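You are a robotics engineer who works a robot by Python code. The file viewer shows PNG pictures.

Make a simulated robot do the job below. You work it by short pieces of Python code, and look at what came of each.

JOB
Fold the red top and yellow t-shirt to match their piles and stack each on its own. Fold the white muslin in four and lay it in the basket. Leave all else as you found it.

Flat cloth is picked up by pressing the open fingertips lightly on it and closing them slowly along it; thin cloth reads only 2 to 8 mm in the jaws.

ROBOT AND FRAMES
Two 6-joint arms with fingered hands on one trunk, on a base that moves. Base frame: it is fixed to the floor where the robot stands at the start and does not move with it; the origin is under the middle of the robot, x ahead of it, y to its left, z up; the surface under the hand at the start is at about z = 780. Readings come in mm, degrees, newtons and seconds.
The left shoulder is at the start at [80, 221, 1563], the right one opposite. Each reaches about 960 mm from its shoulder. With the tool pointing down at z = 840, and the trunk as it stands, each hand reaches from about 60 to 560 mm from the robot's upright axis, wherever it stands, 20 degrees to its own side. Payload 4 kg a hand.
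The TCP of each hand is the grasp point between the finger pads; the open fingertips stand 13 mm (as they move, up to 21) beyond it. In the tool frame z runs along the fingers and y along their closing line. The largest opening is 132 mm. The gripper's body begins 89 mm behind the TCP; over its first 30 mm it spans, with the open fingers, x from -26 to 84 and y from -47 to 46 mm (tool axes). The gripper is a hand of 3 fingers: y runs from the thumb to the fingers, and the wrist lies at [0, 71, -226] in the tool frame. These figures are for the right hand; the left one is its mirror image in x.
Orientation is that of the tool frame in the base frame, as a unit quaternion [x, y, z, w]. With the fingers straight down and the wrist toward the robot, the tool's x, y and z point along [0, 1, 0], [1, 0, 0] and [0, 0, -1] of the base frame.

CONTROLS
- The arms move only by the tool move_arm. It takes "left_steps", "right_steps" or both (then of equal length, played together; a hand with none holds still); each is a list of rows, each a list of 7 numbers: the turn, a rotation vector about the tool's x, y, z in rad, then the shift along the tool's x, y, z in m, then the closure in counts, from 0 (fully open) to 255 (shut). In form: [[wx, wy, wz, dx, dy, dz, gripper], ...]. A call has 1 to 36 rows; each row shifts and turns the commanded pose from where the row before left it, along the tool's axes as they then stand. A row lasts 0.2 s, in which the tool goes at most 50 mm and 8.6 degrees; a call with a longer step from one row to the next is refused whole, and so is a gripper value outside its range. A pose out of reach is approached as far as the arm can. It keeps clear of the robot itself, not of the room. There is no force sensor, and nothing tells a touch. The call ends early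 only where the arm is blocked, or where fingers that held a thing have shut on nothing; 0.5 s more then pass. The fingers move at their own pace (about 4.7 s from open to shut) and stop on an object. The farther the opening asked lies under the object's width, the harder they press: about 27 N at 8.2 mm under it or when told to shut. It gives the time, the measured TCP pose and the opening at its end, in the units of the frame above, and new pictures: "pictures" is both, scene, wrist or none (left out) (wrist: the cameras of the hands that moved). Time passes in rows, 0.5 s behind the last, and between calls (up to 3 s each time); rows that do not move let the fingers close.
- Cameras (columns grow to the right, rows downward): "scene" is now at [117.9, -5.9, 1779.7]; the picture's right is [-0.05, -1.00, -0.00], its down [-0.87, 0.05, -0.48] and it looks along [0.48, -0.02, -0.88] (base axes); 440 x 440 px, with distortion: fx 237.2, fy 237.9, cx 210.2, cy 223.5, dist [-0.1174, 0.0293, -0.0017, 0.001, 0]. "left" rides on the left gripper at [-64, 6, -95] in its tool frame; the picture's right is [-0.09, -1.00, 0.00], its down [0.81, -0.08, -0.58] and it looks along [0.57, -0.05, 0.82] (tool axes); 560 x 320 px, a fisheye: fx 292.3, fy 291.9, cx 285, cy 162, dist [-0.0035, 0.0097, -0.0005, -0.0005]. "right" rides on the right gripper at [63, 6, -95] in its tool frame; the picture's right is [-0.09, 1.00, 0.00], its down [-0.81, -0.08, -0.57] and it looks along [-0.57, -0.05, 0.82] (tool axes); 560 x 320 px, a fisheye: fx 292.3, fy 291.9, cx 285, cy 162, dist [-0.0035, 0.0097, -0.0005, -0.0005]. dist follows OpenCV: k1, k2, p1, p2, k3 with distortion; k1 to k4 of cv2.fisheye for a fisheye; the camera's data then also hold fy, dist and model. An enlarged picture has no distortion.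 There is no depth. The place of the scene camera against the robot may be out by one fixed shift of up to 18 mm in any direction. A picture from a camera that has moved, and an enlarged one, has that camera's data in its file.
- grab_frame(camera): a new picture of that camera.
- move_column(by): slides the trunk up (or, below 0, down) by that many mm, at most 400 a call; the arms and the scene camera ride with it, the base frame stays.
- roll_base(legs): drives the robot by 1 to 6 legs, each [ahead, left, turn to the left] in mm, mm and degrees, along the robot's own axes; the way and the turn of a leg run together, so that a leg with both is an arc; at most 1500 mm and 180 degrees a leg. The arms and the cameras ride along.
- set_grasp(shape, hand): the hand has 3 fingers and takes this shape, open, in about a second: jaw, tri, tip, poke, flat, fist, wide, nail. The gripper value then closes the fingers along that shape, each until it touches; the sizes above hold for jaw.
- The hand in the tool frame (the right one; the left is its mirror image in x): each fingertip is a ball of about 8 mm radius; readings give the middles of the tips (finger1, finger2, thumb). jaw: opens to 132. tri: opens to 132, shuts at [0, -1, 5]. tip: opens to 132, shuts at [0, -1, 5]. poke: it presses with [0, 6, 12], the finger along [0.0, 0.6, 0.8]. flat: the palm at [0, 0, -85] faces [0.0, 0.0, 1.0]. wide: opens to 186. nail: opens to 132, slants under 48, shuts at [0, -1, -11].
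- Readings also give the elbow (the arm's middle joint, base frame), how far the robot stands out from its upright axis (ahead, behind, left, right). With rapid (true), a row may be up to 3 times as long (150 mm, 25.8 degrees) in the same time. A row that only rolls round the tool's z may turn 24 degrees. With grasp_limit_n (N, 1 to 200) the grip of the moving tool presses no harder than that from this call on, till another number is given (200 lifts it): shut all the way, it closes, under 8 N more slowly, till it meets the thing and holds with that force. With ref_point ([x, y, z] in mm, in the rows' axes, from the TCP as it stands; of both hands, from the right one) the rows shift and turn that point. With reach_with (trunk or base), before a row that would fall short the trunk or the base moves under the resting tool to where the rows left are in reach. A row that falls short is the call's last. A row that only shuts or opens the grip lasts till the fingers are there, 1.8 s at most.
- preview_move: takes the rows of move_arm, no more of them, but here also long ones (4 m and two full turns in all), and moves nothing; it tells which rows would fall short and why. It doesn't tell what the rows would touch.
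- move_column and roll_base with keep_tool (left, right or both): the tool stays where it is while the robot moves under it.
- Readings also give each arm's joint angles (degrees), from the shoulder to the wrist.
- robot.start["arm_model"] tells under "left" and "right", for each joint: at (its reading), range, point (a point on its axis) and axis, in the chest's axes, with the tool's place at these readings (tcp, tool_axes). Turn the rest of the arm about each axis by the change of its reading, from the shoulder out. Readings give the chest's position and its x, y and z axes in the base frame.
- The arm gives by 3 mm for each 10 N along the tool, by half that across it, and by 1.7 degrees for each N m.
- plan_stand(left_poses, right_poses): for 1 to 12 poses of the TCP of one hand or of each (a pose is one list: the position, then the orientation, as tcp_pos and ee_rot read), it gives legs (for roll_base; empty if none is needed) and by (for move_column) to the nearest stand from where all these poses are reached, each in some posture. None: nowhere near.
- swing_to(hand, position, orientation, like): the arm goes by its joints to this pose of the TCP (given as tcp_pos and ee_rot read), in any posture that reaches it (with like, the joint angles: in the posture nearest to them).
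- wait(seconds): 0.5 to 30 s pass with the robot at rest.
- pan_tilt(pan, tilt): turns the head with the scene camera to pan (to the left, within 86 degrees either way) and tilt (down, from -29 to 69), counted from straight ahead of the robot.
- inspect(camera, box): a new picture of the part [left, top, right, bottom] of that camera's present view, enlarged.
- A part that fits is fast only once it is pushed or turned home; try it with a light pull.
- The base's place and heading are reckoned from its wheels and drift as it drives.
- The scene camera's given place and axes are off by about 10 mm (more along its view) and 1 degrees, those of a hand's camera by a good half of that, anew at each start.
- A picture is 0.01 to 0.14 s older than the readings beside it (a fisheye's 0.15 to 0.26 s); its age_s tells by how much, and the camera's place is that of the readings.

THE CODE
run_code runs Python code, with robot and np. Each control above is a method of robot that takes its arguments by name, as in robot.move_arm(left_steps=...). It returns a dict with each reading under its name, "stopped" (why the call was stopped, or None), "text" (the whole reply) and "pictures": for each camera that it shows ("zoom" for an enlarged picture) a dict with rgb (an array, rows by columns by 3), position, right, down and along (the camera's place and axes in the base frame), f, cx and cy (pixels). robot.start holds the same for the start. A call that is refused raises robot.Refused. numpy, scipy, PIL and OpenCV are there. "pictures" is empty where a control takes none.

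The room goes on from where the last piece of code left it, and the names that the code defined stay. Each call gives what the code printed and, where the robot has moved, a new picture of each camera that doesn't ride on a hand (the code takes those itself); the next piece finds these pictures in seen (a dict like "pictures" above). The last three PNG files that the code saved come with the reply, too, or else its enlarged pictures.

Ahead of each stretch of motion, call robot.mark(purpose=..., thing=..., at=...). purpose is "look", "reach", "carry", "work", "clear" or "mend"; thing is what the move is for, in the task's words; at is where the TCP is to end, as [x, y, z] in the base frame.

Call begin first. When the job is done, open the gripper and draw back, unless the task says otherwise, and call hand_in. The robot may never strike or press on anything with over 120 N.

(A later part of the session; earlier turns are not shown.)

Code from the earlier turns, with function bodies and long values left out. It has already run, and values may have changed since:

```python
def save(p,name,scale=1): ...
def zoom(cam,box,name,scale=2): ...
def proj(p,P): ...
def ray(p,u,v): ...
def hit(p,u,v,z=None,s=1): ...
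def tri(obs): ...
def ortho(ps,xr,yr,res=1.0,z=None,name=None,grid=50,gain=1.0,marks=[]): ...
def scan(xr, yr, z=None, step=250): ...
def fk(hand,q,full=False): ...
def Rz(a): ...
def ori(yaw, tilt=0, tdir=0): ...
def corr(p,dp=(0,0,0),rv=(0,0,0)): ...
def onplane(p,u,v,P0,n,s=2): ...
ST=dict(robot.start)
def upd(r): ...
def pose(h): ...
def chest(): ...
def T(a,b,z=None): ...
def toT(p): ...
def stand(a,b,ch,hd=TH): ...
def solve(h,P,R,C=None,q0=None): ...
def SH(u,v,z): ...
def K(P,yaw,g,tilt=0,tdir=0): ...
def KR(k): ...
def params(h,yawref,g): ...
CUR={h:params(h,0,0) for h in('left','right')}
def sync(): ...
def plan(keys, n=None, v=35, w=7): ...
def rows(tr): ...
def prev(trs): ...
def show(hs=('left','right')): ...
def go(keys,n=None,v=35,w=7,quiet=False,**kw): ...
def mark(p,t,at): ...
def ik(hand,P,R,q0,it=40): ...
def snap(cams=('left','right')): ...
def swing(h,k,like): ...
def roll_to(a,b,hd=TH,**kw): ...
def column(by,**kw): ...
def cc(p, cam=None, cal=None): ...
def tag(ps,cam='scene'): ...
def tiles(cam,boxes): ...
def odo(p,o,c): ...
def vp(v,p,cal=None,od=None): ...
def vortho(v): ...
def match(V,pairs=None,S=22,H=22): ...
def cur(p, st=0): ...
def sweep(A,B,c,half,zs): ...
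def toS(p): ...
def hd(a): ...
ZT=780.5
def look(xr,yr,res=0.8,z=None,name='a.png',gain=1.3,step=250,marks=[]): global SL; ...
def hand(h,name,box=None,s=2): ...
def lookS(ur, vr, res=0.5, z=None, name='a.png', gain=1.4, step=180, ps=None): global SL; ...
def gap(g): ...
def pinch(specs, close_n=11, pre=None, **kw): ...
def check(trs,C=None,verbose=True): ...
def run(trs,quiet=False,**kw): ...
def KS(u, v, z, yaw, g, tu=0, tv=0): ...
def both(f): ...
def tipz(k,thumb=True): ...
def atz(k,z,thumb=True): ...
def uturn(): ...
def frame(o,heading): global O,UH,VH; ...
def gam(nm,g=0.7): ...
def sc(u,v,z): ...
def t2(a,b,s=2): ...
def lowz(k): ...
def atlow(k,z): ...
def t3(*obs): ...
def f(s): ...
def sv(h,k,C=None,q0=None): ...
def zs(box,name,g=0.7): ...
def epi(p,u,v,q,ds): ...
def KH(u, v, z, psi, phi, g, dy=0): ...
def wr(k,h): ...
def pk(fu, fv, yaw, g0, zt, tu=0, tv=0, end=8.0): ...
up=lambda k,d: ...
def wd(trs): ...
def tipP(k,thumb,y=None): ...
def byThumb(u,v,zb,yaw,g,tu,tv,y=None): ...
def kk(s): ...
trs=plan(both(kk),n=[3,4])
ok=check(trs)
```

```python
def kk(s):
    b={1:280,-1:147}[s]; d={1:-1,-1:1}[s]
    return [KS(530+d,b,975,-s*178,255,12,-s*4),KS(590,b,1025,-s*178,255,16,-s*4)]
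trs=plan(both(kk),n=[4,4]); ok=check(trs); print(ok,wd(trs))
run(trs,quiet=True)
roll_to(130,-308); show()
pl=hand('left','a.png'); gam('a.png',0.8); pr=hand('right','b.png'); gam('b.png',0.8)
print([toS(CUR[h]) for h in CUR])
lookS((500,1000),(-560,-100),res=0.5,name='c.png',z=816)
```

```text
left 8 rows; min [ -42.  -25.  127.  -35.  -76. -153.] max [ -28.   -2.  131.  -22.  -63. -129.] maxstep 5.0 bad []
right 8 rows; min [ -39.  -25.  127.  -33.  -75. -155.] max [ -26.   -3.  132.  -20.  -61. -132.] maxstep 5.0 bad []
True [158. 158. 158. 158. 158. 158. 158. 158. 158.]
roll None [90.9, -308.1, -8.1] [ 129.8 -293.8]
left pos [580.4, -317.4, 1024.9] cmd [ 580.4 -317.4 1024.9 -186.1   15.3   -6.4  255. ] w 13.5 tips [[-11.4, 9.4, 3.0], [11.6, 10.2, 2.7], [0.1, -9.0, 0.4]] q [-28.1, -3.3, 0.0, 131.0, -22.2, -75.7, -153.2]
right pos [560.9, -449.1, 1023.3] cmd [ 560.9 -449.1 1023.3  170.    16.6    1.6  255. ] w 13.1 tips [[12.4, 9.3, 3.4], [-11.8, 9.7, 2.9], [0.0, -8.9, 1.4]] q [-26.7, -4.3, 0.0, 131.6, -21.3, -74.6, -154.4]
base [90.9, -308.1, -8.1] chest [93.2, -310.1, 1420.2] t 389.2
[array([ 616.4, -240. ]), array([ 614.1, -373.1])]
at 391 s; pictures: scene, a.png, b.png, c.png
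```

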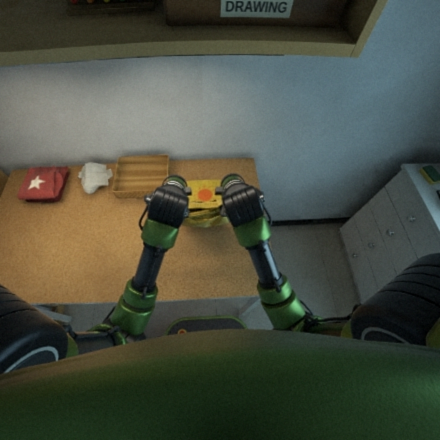

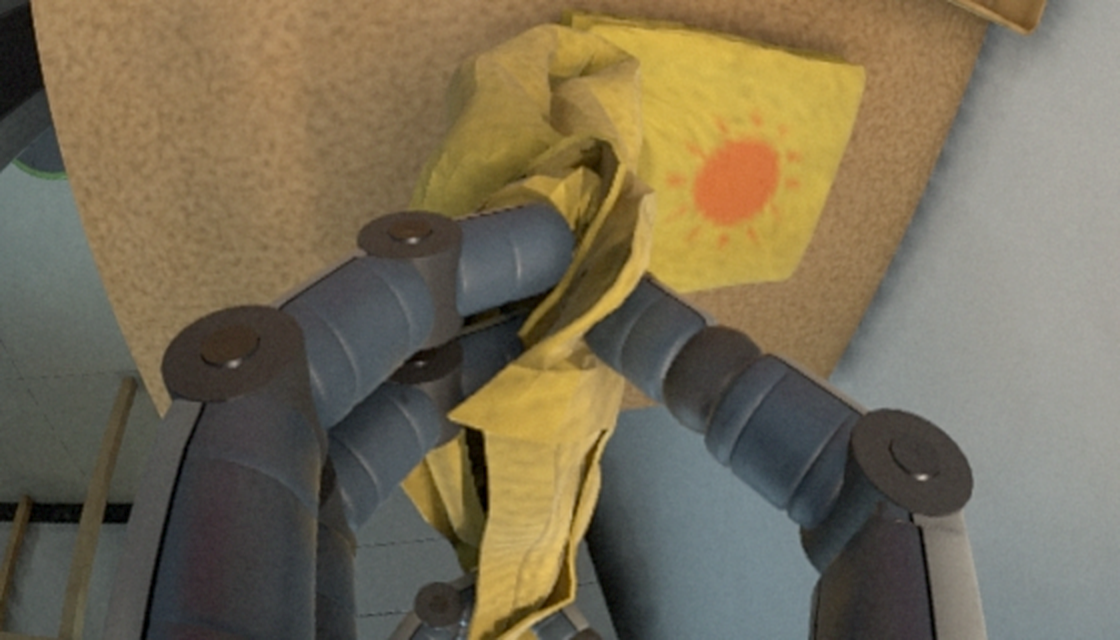

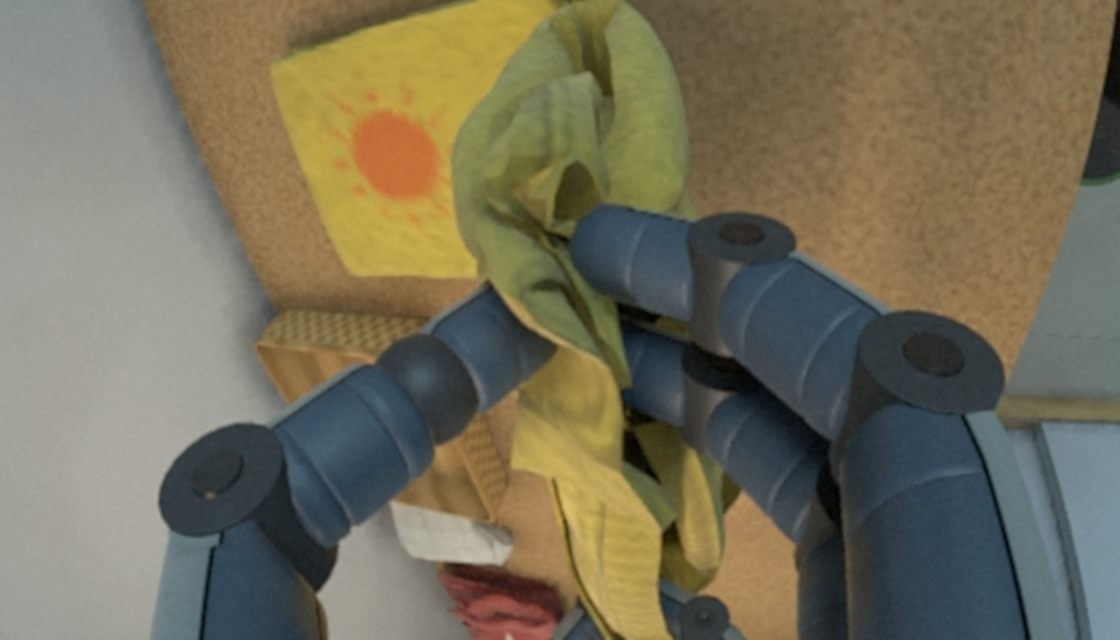

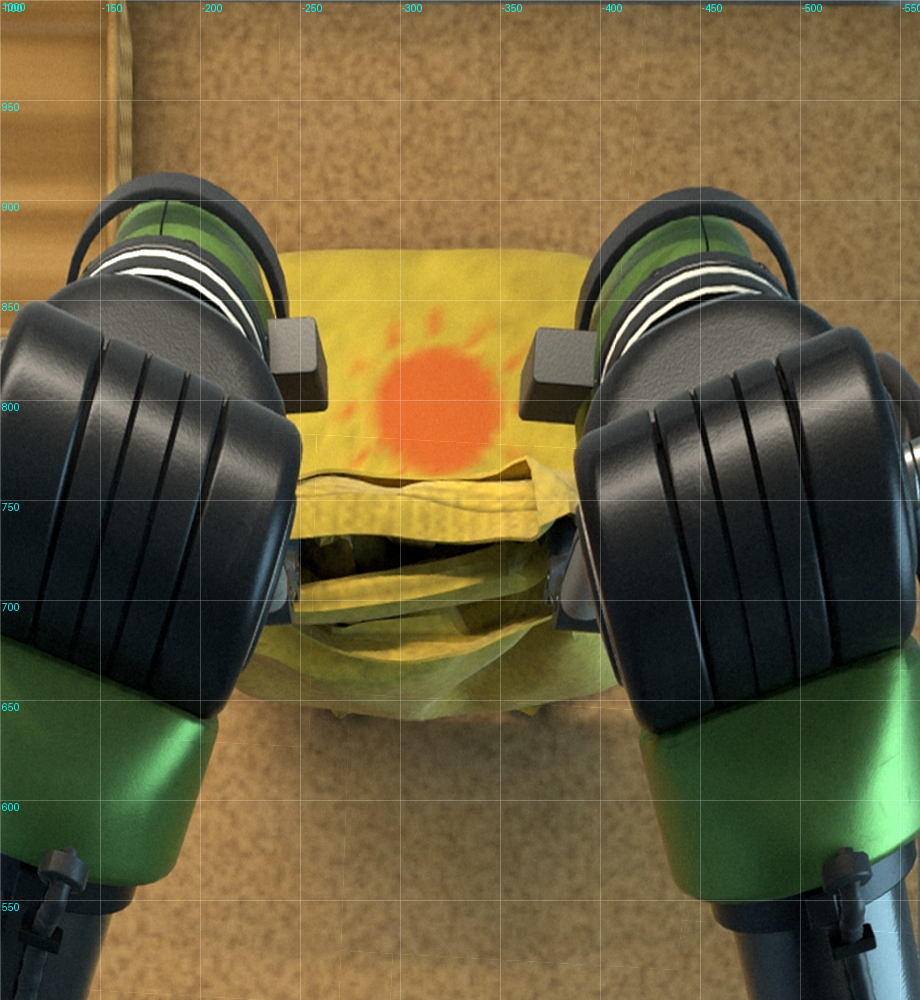

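```python
print('far left',t2((pl,863,67),(pr,350,274)),'far right',t2((pl,793,277),(pr,272,66)),'sun',t2((pl,737,183),(pr,395,155)))
print('near left',toS(hit(pl,573,14,816,2)))
for p,uv in ((pl,(545,26)),(pl,(640,60)),(pl,(455,70)),(pr,(590,0)),(pr,(688,150)),(pr,(455,170))):
    print(uv,[(z,toS(hit(p,*uv,z,2)).tolist()) for z in (850,870,890,930)])
s0=SL[0]
print([(z,toS(hit(s0,*proj(s0,SH(641,-310,816))[0],z)).tolist()) for z in (850,870,890,930)])
```

```text
far left (array([ 872.7, -224.1]), np.float64(813.3), 0.6) far right (array([ 870.8, -392.7]), np.float64(817.6), 3.1) sun (array([ 796.5, -317.4]), np.float64(813.5), 0.9)
near left [ 670.5 -221.1]
(545, 26) [(850, [648.1, -221.8]), (870, [642.7, -217.8]), (890, [637.5, -213.9]), (930, [627.0, -206.1])]
(640, 60) [(850, [695.7, -234.4]), (870, [686.6, -229.4]), (890, [677.5, -224.4]), (930, [659.4, -214.6])]
(455, 70) [(850, [610.1, -243.6]), (870, [607.8, -237.9]), (890, [605.6, -232.2]), (930, [600.9, -220.8])]
(590, 0) [(850, [648.5, -400.2]), (870, [643.2, -403.0]), (890, [637.8, -405.9]), (930, [627.0, -411.7])]
(688, 150) [(850, [612.8, -327.9]), (870, [610.3, -336.6]), (890, [607.8, -345.3]), (930, [602.8, -362.7])]
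(455, 170) [(850, [733.8, -321.3]), (870, [721.6, -330.4]), (890, [709.3, -339.7]), (930, [684.7, -358.2])]
[(850, [623.8, -309.0]), (870, [613.7, -308.6]), (890, [603.4, -308.1]), (930, [583.0, -307.3])]
at 391 s; pictures: none, as the robot has not moved
```

```python
bp=-309.5
P=[(760,1022,22),(850,1002,26),(852,970,25),(808,946,22),(769,913,20),(744,870,19),(735,836,19)]
def kk(s): return [KS(a-s*2*(z<930),bp+s*66.5,z,-s*178,255,l,-s*4) for a,z,l in P]
trs=plan(both(kk),n=[6,5,3,3,3,3,3]); ok=check(trs); print(ok,wd(trs))
mark('carry','yellow t-shirt',kk(1)[-1])
if ok:
    run(trs)
    pl=hand('left','a.png'); gam('a.png',0.8); pr=hand('right','b.png'); gam('b.png',0.8)
    lookS((550,1000),(-530,-100),res=0.45,name='c.png',z=835)
```

```text
left 26 rows; min [ -28.   -3.   86.  -29.  -75. -155.] max [ -17.   21.  130.  -20.  -39. -140.] maxstep 4.0 bad []
right 26 rows; min [ -26.   -4.   86.  -24.  -74. -159.] max [ -15.   21.  131.  -16.  -37. -146.] maxstep 4.0 bad []
True [159. 158. 158. 158. 157. 157. 157. 157. 157. 156. 156. 156. 156. 156. 156. 157. 157. 157. 157. 157. 157. 157. 157. 157. 157. 157. 157.]
left pos [695.8, -335.3, 839.3] cmd [ 695.6 -335.4  836.  -185.4   18.3   -6.4  255. ] w 13.1 tips [[-11.4, 9.4, 3.0], [11.6, 10.2, 2.7], [0.1, -9.0, 0.4]] q [-21.6, 4.2, 0.0, 88.8, -28.6, -39.0, -140.9]
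right pos [682.7, -466.6, 838.5] cmd [ 682.4 -467.8  836.   170.6   19.4    1.5  255. ] w 13.3 tips [[12.4, 9.3, 3.4], [-11.8, 9.7, 2.9], [0.0, -8.9, 1.4]] q [-19.3, 4.1, 0.0, 88.7, -24.8, -37.0, -145.7]
base [90.9, -308.1, -8.1] chest [92.7, -309.1, 1420.4] t 396.7
at 401 s; pictures: scene, a.png, b.png, c.png
```

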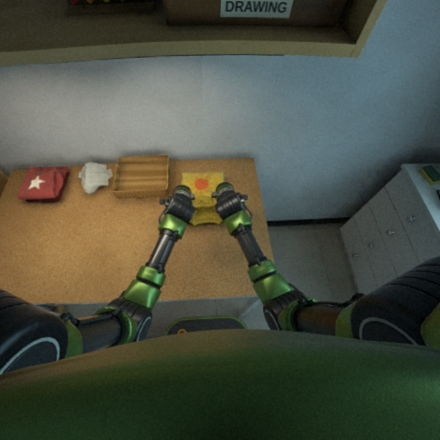

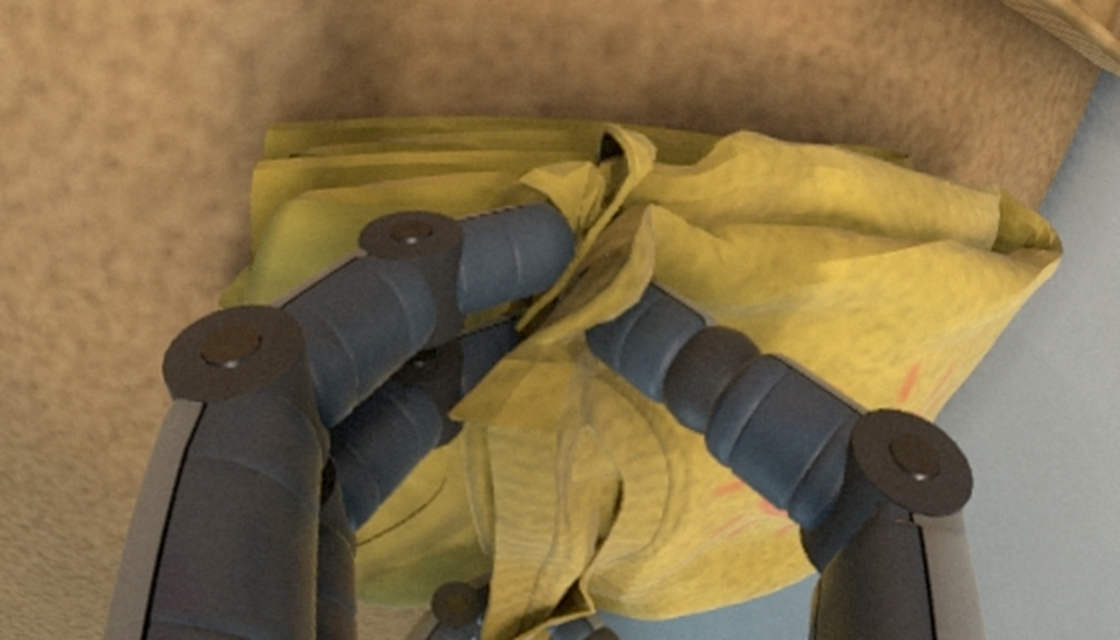

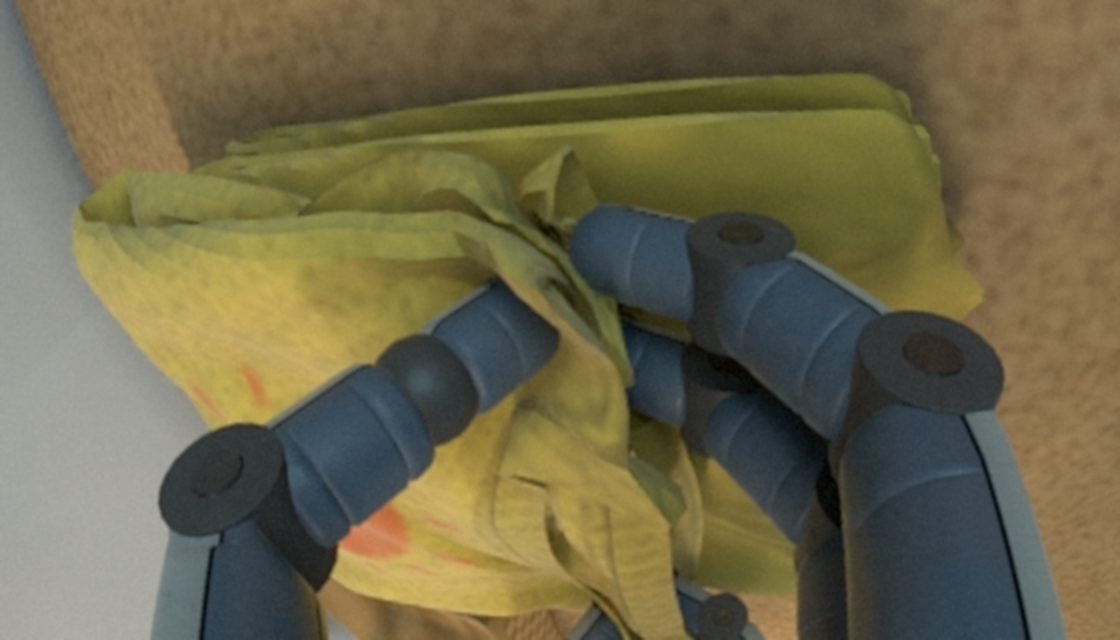

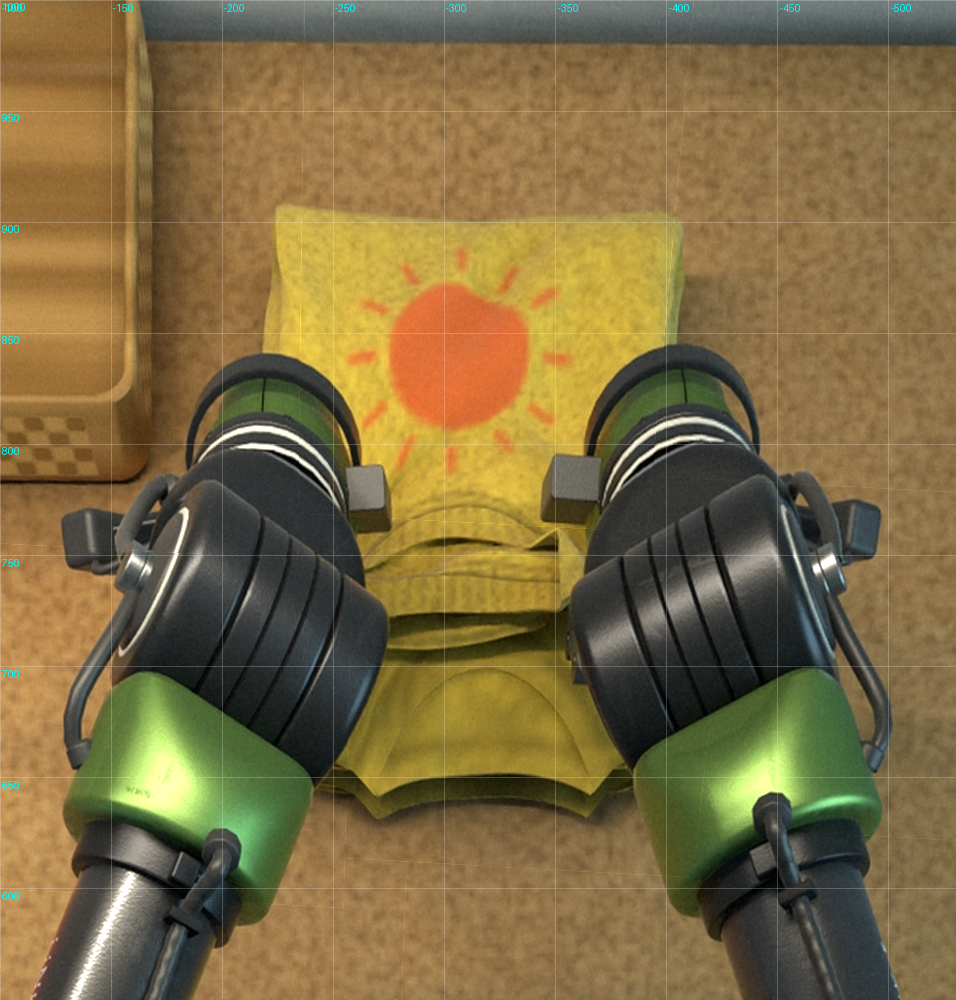

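```python
show()
pl=hand('left','a.png'); gam('a.png',0.8); pr=hand('right','b.png'); gam('b.png',0.8)
s0=SL[0]
print('fold L',t3((pl,1061,250),sc(908,-225,835)),'fold R',t3((pr,75,215),sc(903,-405,835)))
print('pile tip L',t3((pl,220,303),sc(632,-272,835)),'pile tip R',t3((pr,985,297),sc(642,-366,835)))
print('L side',[[toS(hit(pl,u,v,z,2)).tolist() for z in (818,830)] for u,v in [(745,132),(607,123),(900,165),(1005,192),(300,192),(450,178)]])
print('R side',[[toS(hit(pr,u,v,z,2)).tolist() for z in (818,830)] for u,v in [(130,170),(440,150),(570,147),(890,112),(600,118),(195,170)]])
```

```text
left pos [695.8, -335.3, 839.3] cmd [ 695.6 -335.4  836.  -185.4   18.3   -6.4  255. ] w 13.1 tips [[-11.4, 9.4, 3.0], [11.6, 10.2, 2.7], [0.1, -9.0, 0.4]] q [-21.6, 4.2, 0.0, 88.8, -28.6, -39.0, -140.9]
right pos [682.7, -466.6, 838.5] cmd [ 682.4 -467.8  836.   170.6   19.4    1.5  255. ] w 13.3 tips [[12.4, 9.3, 3.4], [-11.8, 9.7, 2.9], [0.0, -8.9, 1.4]] q [-19.3, 4.1, 0.0, 88.7, -24.8, -37.0, -145.7]
base [90.9, -308.1, -8.1] chest [92.7, -309.1, 1420.4] t 396.7
fold L (array([ 895.1, -225.6]), np.float64(850.8), [0.8, 0.8]) fold R (array([ 894.7, -403. ]), np.float64(844.2), [0.8, 0.8])
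pile tip L (array([ 654.2, -270.1]), np.float64(789.4), [1.2, 1.2]) pile tip R (array([ 655.3, -367.7]), np.float64(810.6), [0.8, 0.8])
L side [[[772.8, -213.2], [762.9, -208.7]], [[739.7, -213.1], [734.0, -208.5]], [[831.0, -217.6], [814.0, -212.4]], [[902.3, -222.2], [876.5, -216.5]], [[682.3, -224.9], [683.6, -218.9]], [[710.2, -224.2], [708.0, -218.3]]]
R side [[[895.6, -403.6], [870.5, -408.1]], [[767.6, -398.2], [759.1, -403.4]], [[739.6, -397.9], [734.7, -403.1]], [[684.2, -406.6], [686.4, -410.7]], [[733.2, -403.4], [729.1, -408.0]], [[855.2, -399.6], [835.4, -404.6]]]
at 405 s; pictures: a.png, b.png
```

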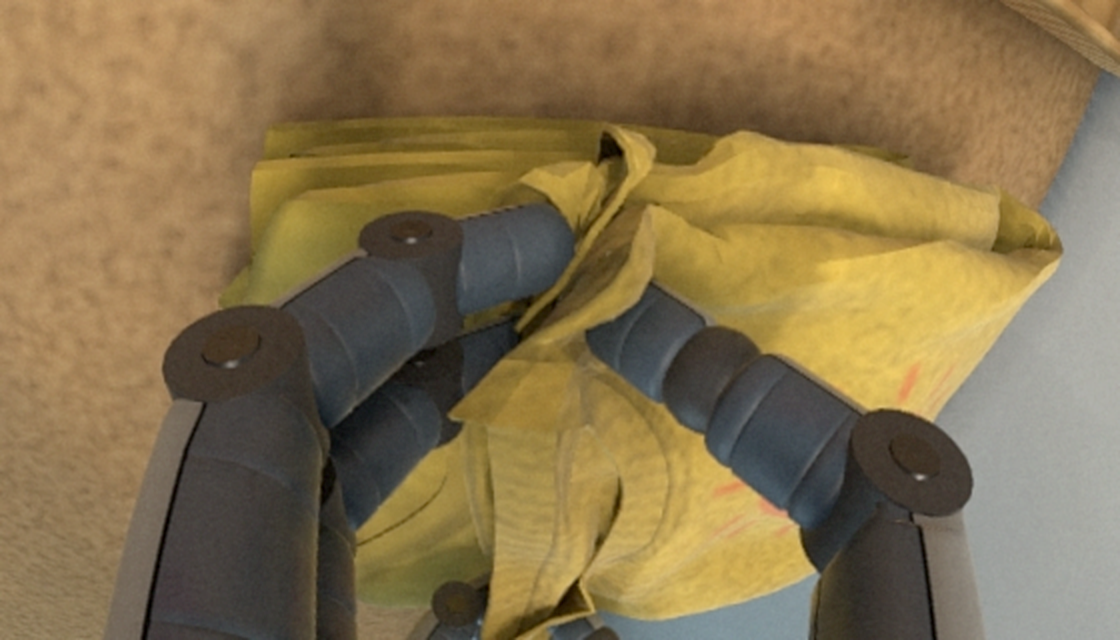

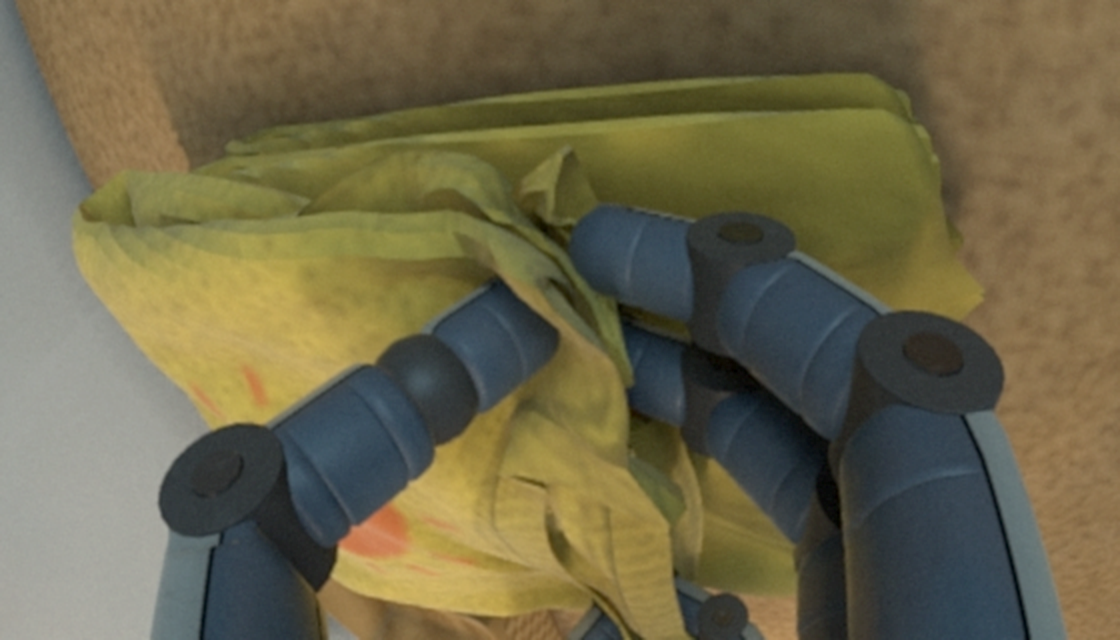

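```python
P=[(733,848,20,255),(713,851,22,255),(709,843,24,255),(704,847,18,215),(682,853,9,210),(655,852,5,205),(640,885,5,190)]
def kk(s): return [KS(a-s*2,bp-1+s*66.5,z,-s*178,g,l,-s*4) for a,z,l,g in P]
trs=plan(both(kk),n=[2,3,2,4,3,3,2]); ok=check(trs); print(ok,wd(trs)); print(np.round([lowz(k) for k in trs['right']]))
if ok:
    mark('carry','yellow t-shirt',kk(1)[2])
    run(trs)
    pl=hand('left','a.png'); gam('a.png',0.8); pr=hand('right','b.png'); gam('b.png',0.8)
    lookS((550,1000),(-530,-100),res=0.45,name='c.png',z=845)
```

```text
left 19 rows; min [ -24.   -1.   87.  -37.  -64. -150.] max [ -22.    5.  107.  -18.  -36. -132.] maxstep 4.0 bad []
right 19 rows; min [ -21.   -1.   87.  -31.  -63. -155.] max [ -19.    5.  107.  -14.  -33. -140.] maxstep 5.0 bad []
True [157. 157. 157. 157. 157. 157. 157. 157. 157. 157. 157. 158. 158. 158. 159. 159. 159. 159. 159. 159.]
[820. 826. 832. 833. 834. 834. 830. 826. 826. 826. 826. 828. 831. 834. 836. 836. 836. 836. 851. 869.]
left pos [601.0, -323.4, 885.2] cmd [ 601.3 -324.1  885.  -185.4    4.4   -4.6  190. ] w 34.4 tips [[-12.3, 24.7, 5.3], [11.9, 24.4, 4.8], [0.1, -25.1, 4.0]] q [-24.2, -1.4, 0.0, 107.8, -17.4, -64.7, -150.0]
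right pos [587.9, -455.8, 885.0] cmd [ 588.1 -456.5  885.   170.6    5.5    3.3  190. ] w 33.6 tips [[12.5, 24.6, 5.3], [-12.1, 24.8, 5.3], [0.2, -25.6, 4.1]] q [-21.2, -1.7, 0.0, 108.1, -14.5, -63.5, -154.6]
base [90.9, -308.1, -8.1] chest [93.6, -309.1, 1420.2] t 409.7
at 410 s; pictures: scene, a.png, b.png, c.png
```

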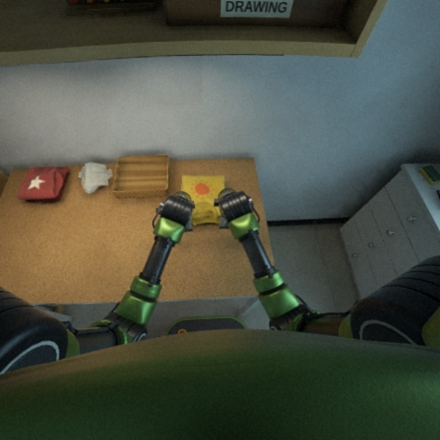

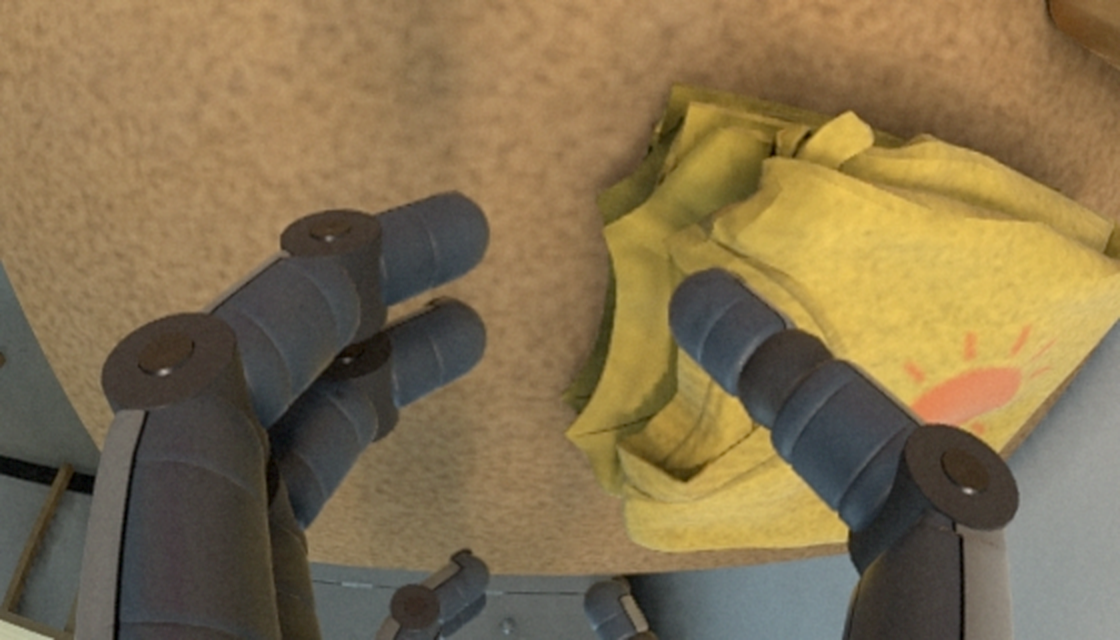

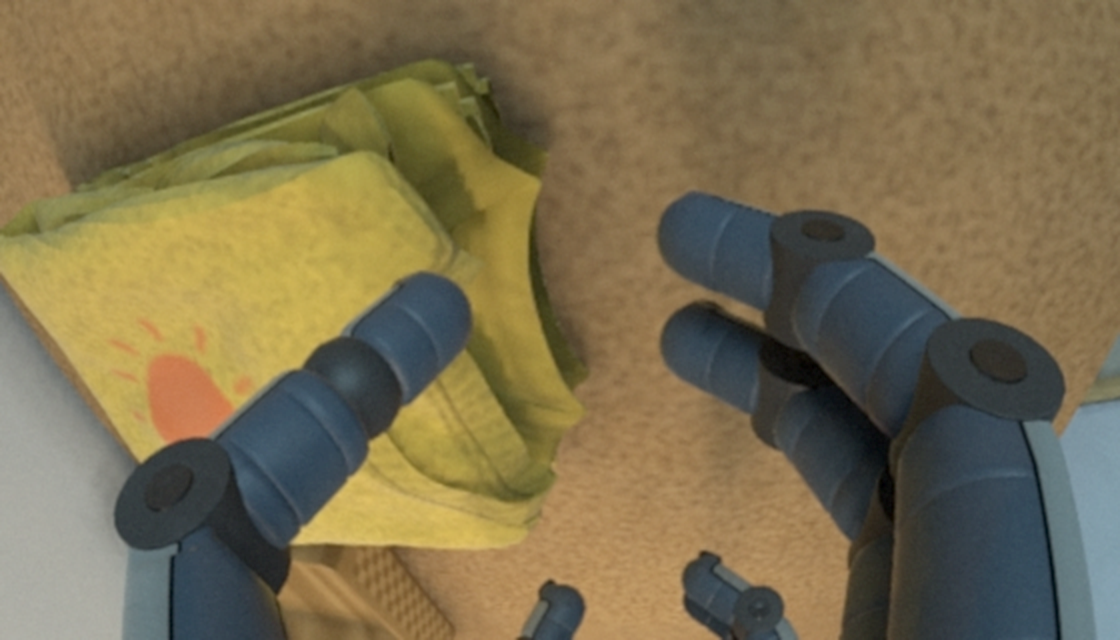

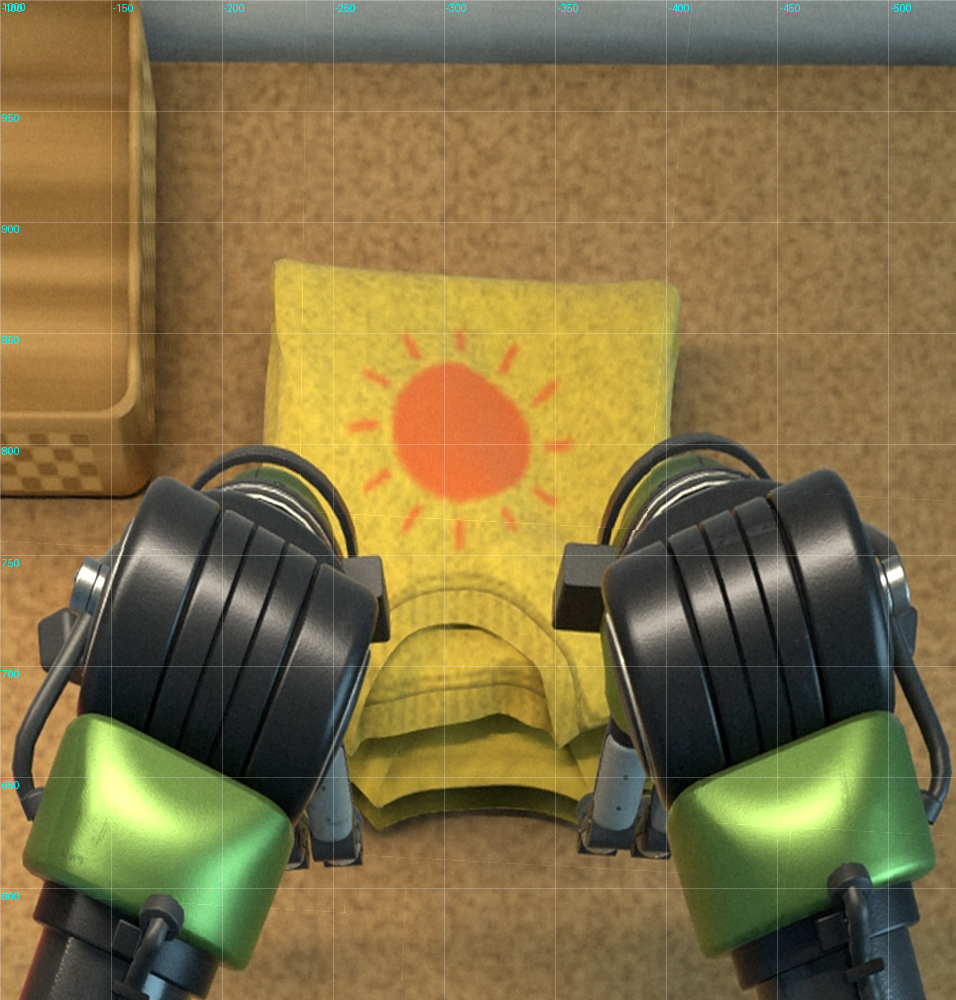

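```python
s0=SL[0]
print('fold L',t3((pr,290,540),sc(882,-226,845)) ,'tipL',t3((pl,668,240),sc(660,-258,845)))
uv,_=proj(s0,SH(930,210,800)); print(uv)
zM0=zs([int(uv[0]-22),int(uv[1]-22),int(uv[0]+22),int(uv[1]+22)],'a.png',0.9)
```

```text
fold L (array([ 832.3, -220.5]), np.float64(864.0), [27.5, 27.5]) tipL (array([ 668.9, -257.7]), np.float64(830.0), [0.6, 0.6])
[ 90.14141227 178.60358471]
at 410 s; pictures: a.png
```

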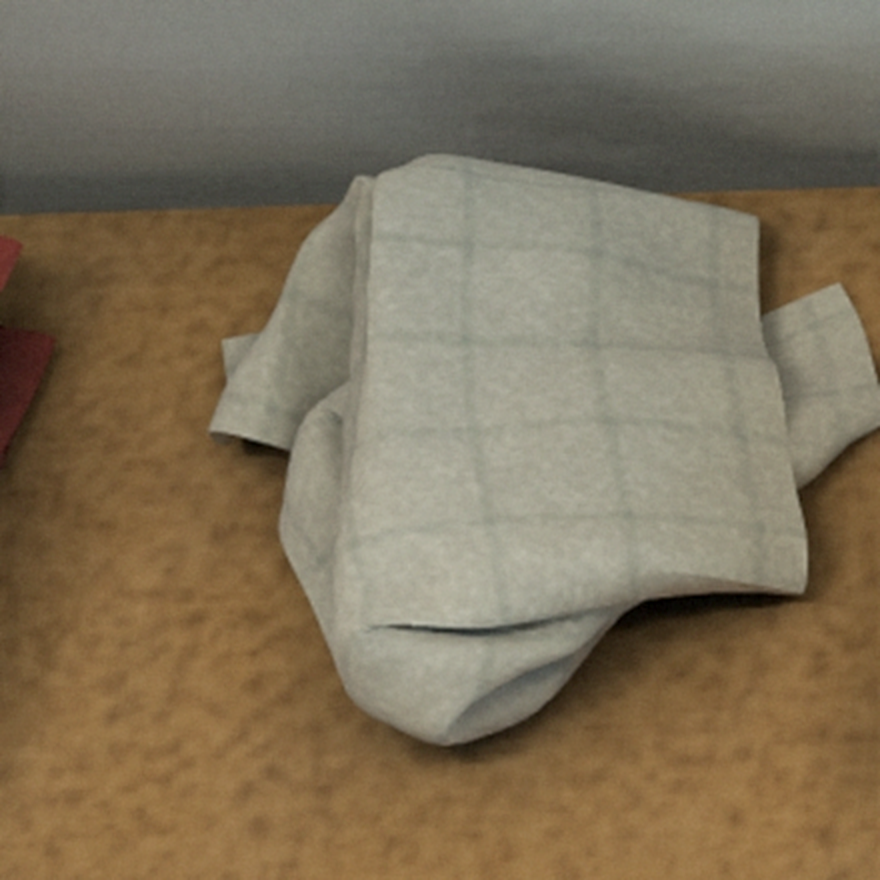

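```python
b0=toT(ST['robot x, y, heading'])[1]-6
mark('reach','white muslin',SH(895,140,800))
trs=plan({'left':[KS(690,b0+140,965,-170,170,14,-3)],'right':[KS(745,b0-105,965,168,180,16,3)]},v=28); ok=check(trs); print(ok,wd(trs))
run(trs,quiet=True); roll_to(175,212); show(); print([toS(CUR[h]) for h in CUR])
pl=hand('left','a.png'); gam('a.png',0.9); pr=hand('right','b.png'); gam('b.png',0.9)
lookS((800,1060),(70,340),res=0.3,name='c.png',z=ZT+20,gain=1.1)
```

```text
left 5 rows; min [ -24.   -1.  107.  -18.  -66. -155.] max [ -13.    1.  116.  -17.  -64. -150.] maxstep 3.0 bad []
right 5 rows; min [ -21.   -1.  105.  -21.  -63. -155.] max [ -16.   10.  107.  -14.  -63. -150.] maxstep 3.0 bad []
True [159. 172. 191. 212. 232. 245.]
roll None [208.5, 202.8, -7.6] [180.6 228. ]
left pos [776.3, 267.6, 965.3] cmd [ 776.3  267.6  965.3 -177.    13.3   -4.4  170. ] w 43.5 tips [[-11.8, 30.5, 5.0], [11.1, 30.2, 5.1], [0.8, -30.8, 3.8]] q [-12.9, 0.6, 0.0, 116.7, -16.8, -66.5, -155.0]
right pos [801.7, 18.4, 965.5] cmd [801.7  18.4 965.5 161.2  16.3   1.1 180. ] w 37.6 tips [[12.5, 27.1, 5.2], [-12.3, 26.6, 5.2], [-0.6, -27.9, 5.2]] q [-16.8, 9.0, 0.0, 105.8, -21.0, -63.1, -149.3]
base [208.5, 202.8, -7.6] chest [207.5, 199.9, 1420.2] t 414.5
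[array([735.4, 365.4]), array([792.7, 121.5])]
at 415 s; pictures: scene, a.png, b.png, c.png
```

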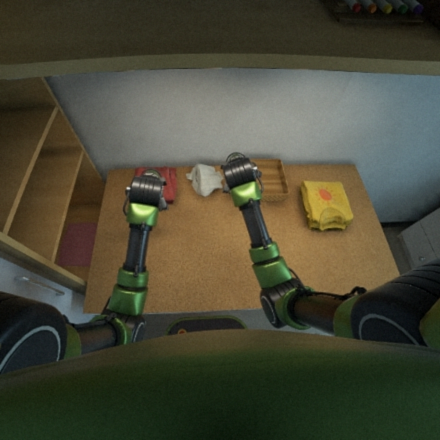

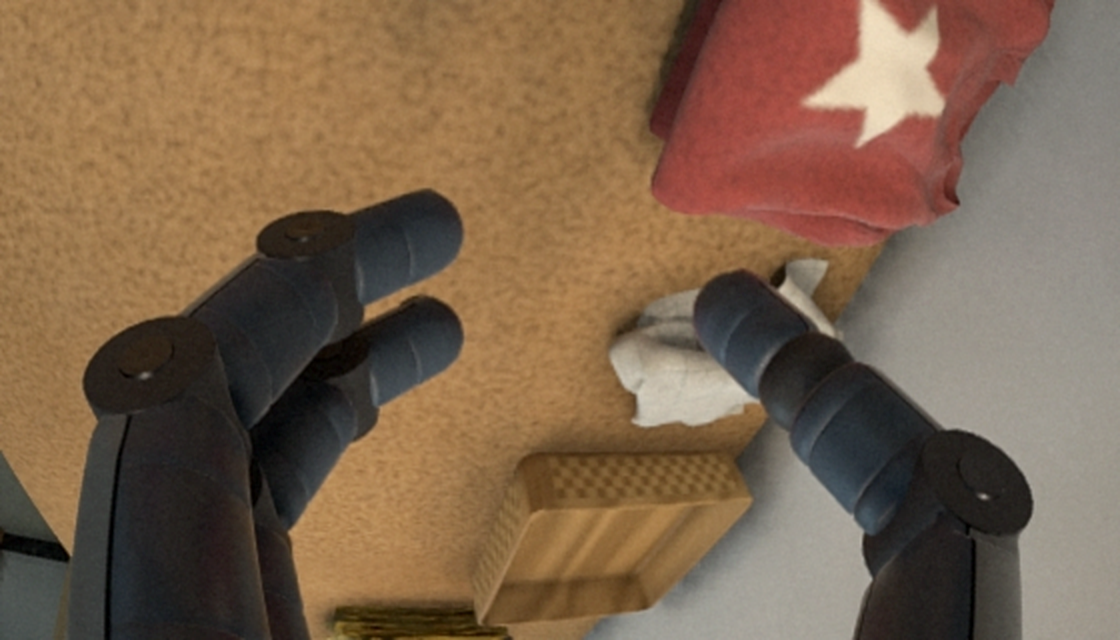

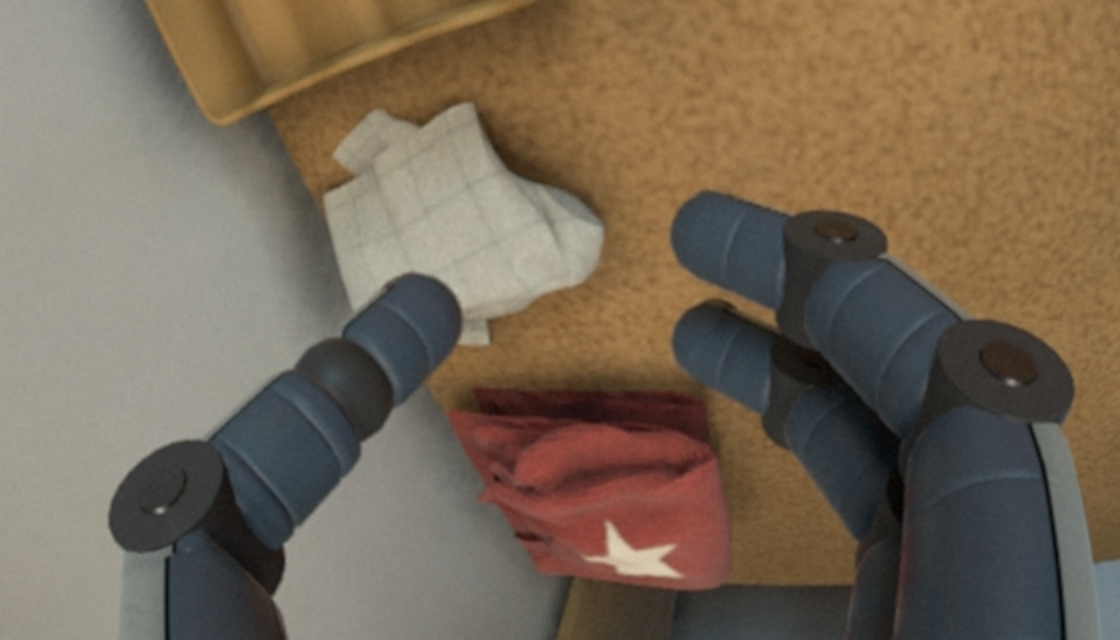

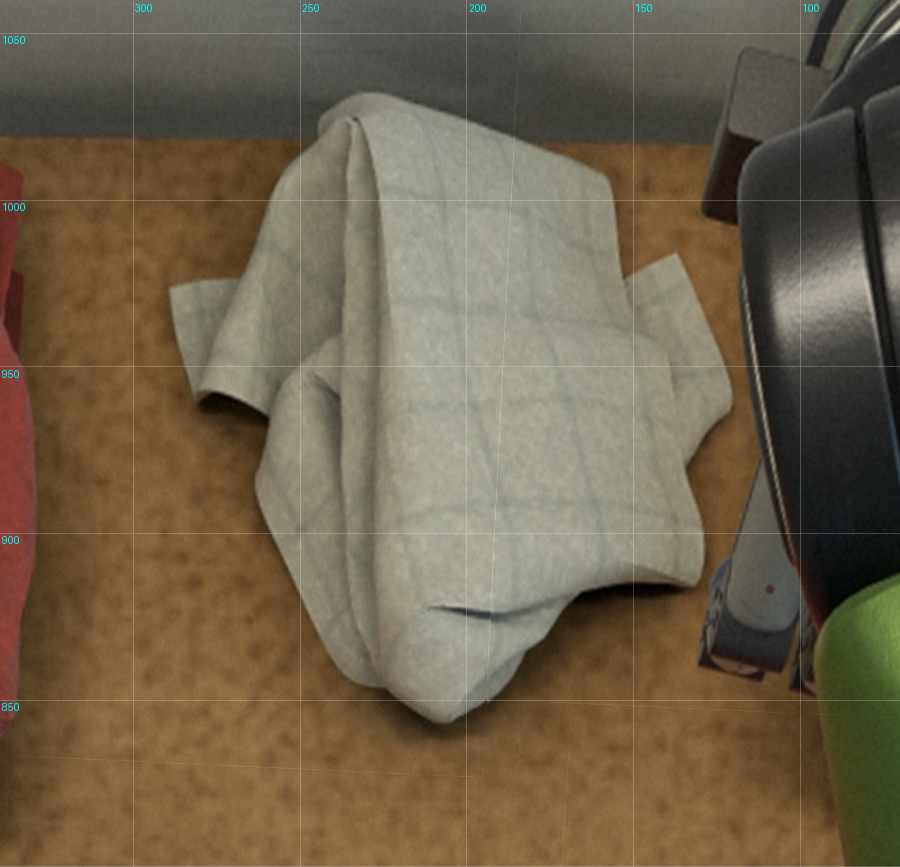

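```python
zr=hand('right','a.png',box=[150,35,310,185]); zl=hand('left','b.png',box=[295,115,435,225])
zY=zs([295,172,362,239],'c.png',0.85)
```

```text
at 415 s; pictures: a.png, b.png, c.png
```

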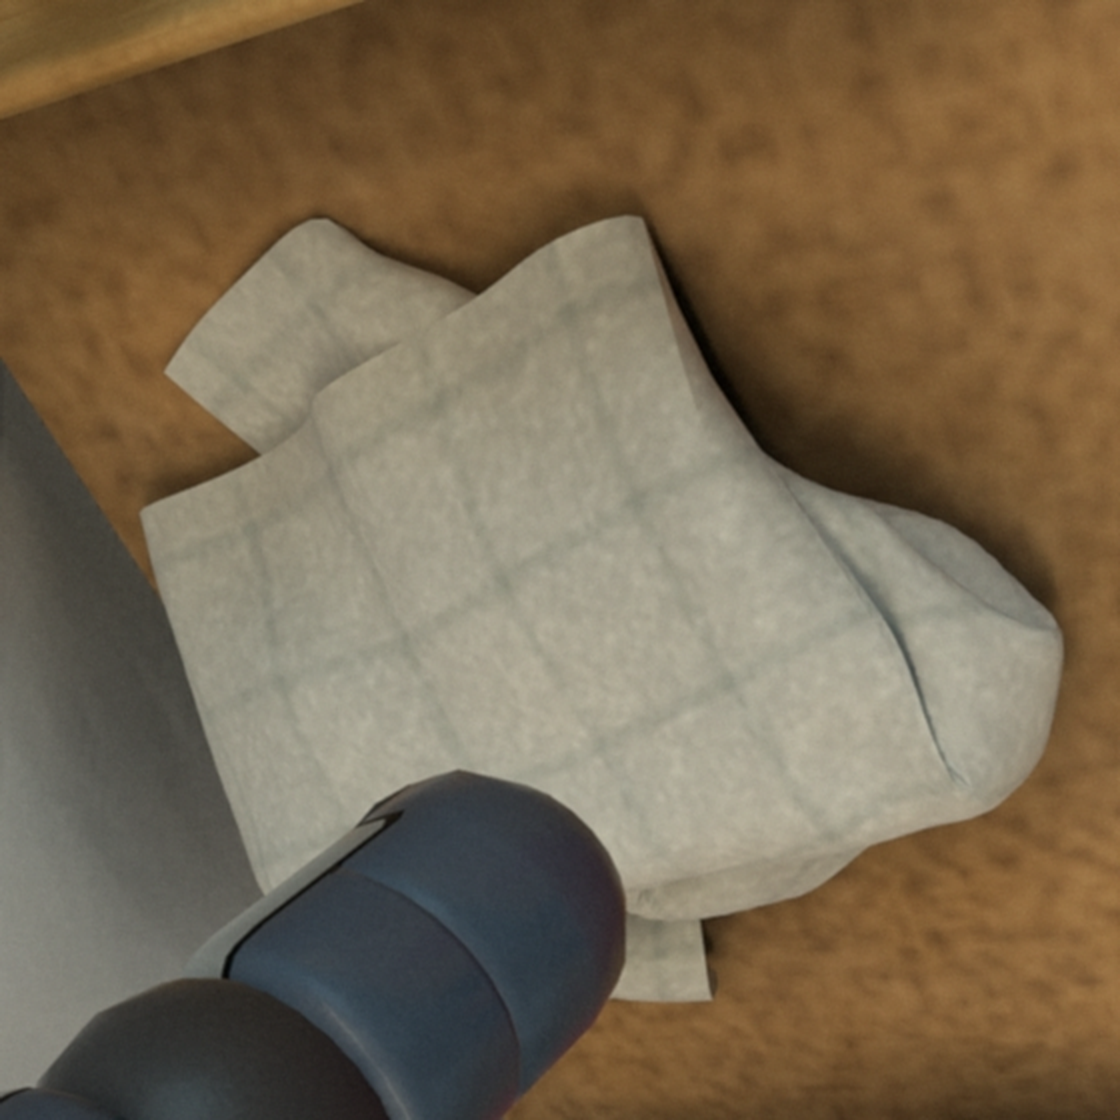

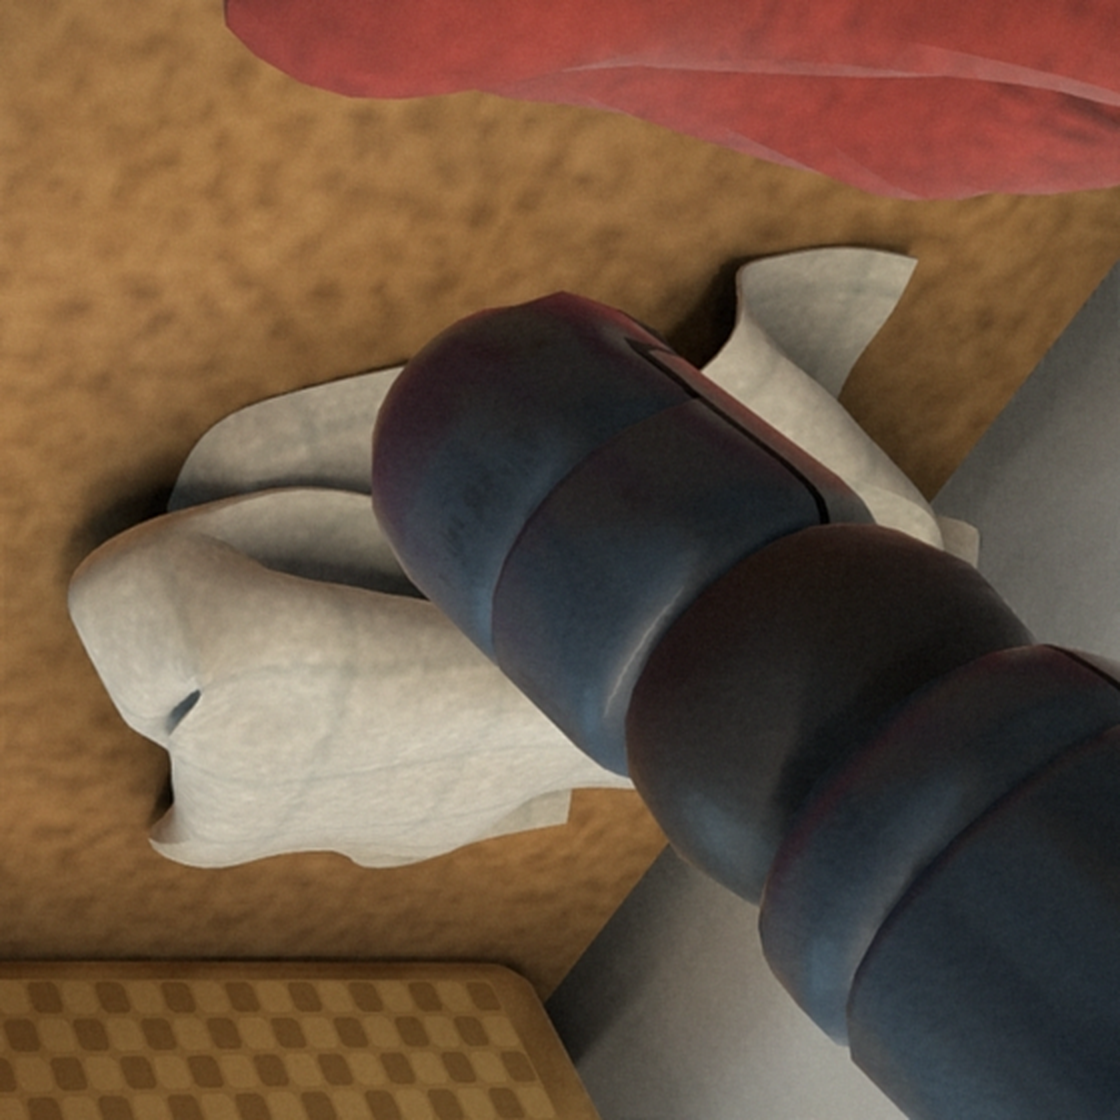

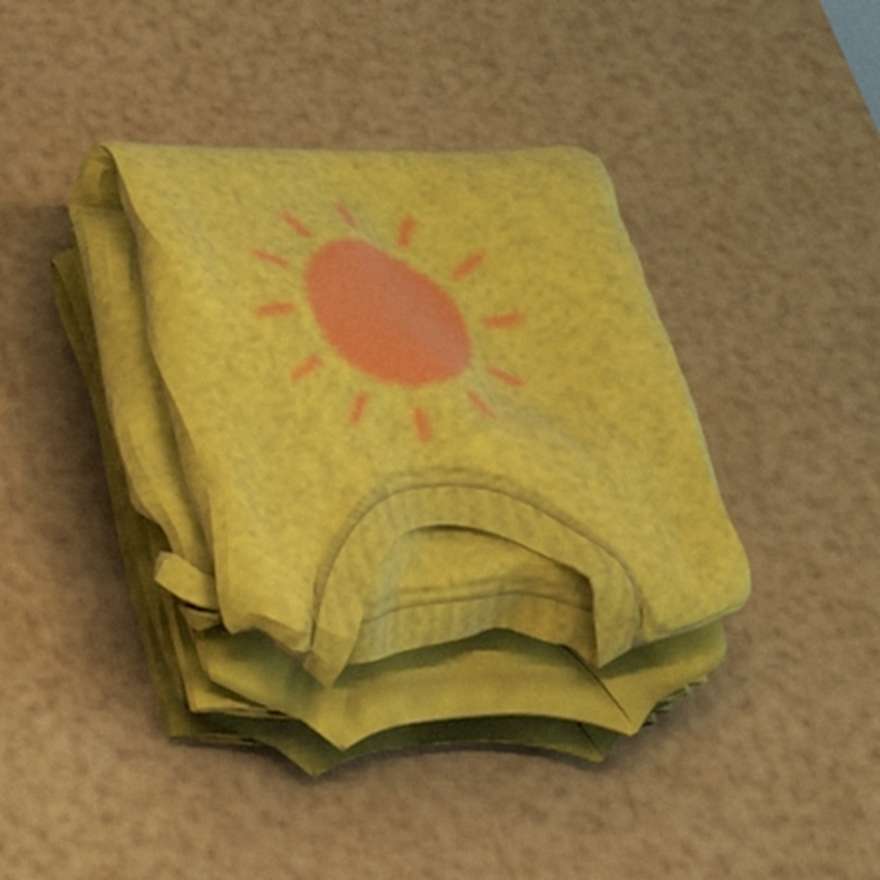

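```python
print('R',t2((zl,917,259),(zr,712,1000)),t3((zl,917,259),sc(973,289,801)) if False else '')
s0=SL[0]
print('R',t3((zl,917,259),sc(973,289,801)),'arch',t3((zl,738,270),sc(940,282,801)),'Q',t3((zr,165,372),sc(983,137,801)),'Qarch',t3((zr,325,219),sc(939,120,801)),'P',t3((zr,140,512),sc(1008,157,801)),'A',t3((zr,640,217),sc(885,130,801)))
C=stand(268,215,1420)
for h,k in (('left',KS(962,279,793,-178,195,0,-3)),('right',KS(968,130,793,178,195,0,3))): print(h,sv(h,k,C))
```

```text
R (array([964.8, 295.4]), np.float64(791.7), 11.8) 
R (array([986.2, 290.3]), np.float64(786.9), [1.1, 1.1]) arch (array([951.9, 282.9]), np.float64(786.7), [0.4, 0.4]) Q (array([998.1, 135. ]), np.float64(783.1), [0.1, 0.1]) Qarch (array([950.5, 117.8]), np.float64(784.7), [1.2, 1.2]) P (array([1016.8,  156.2]), np.float64(789.7), [1.0, 1.0]) A (array([893.1, 128.4]), np.float64(789.4), [0.4, 0.4])
left ([-15, 33, 45, -14, -40, -154], np.float64(0.1))
right ([-13, 33, 45, -11, -39, -158], np.float64(0.2))
at 415 s; pictures: none, as the robot has not moved
```

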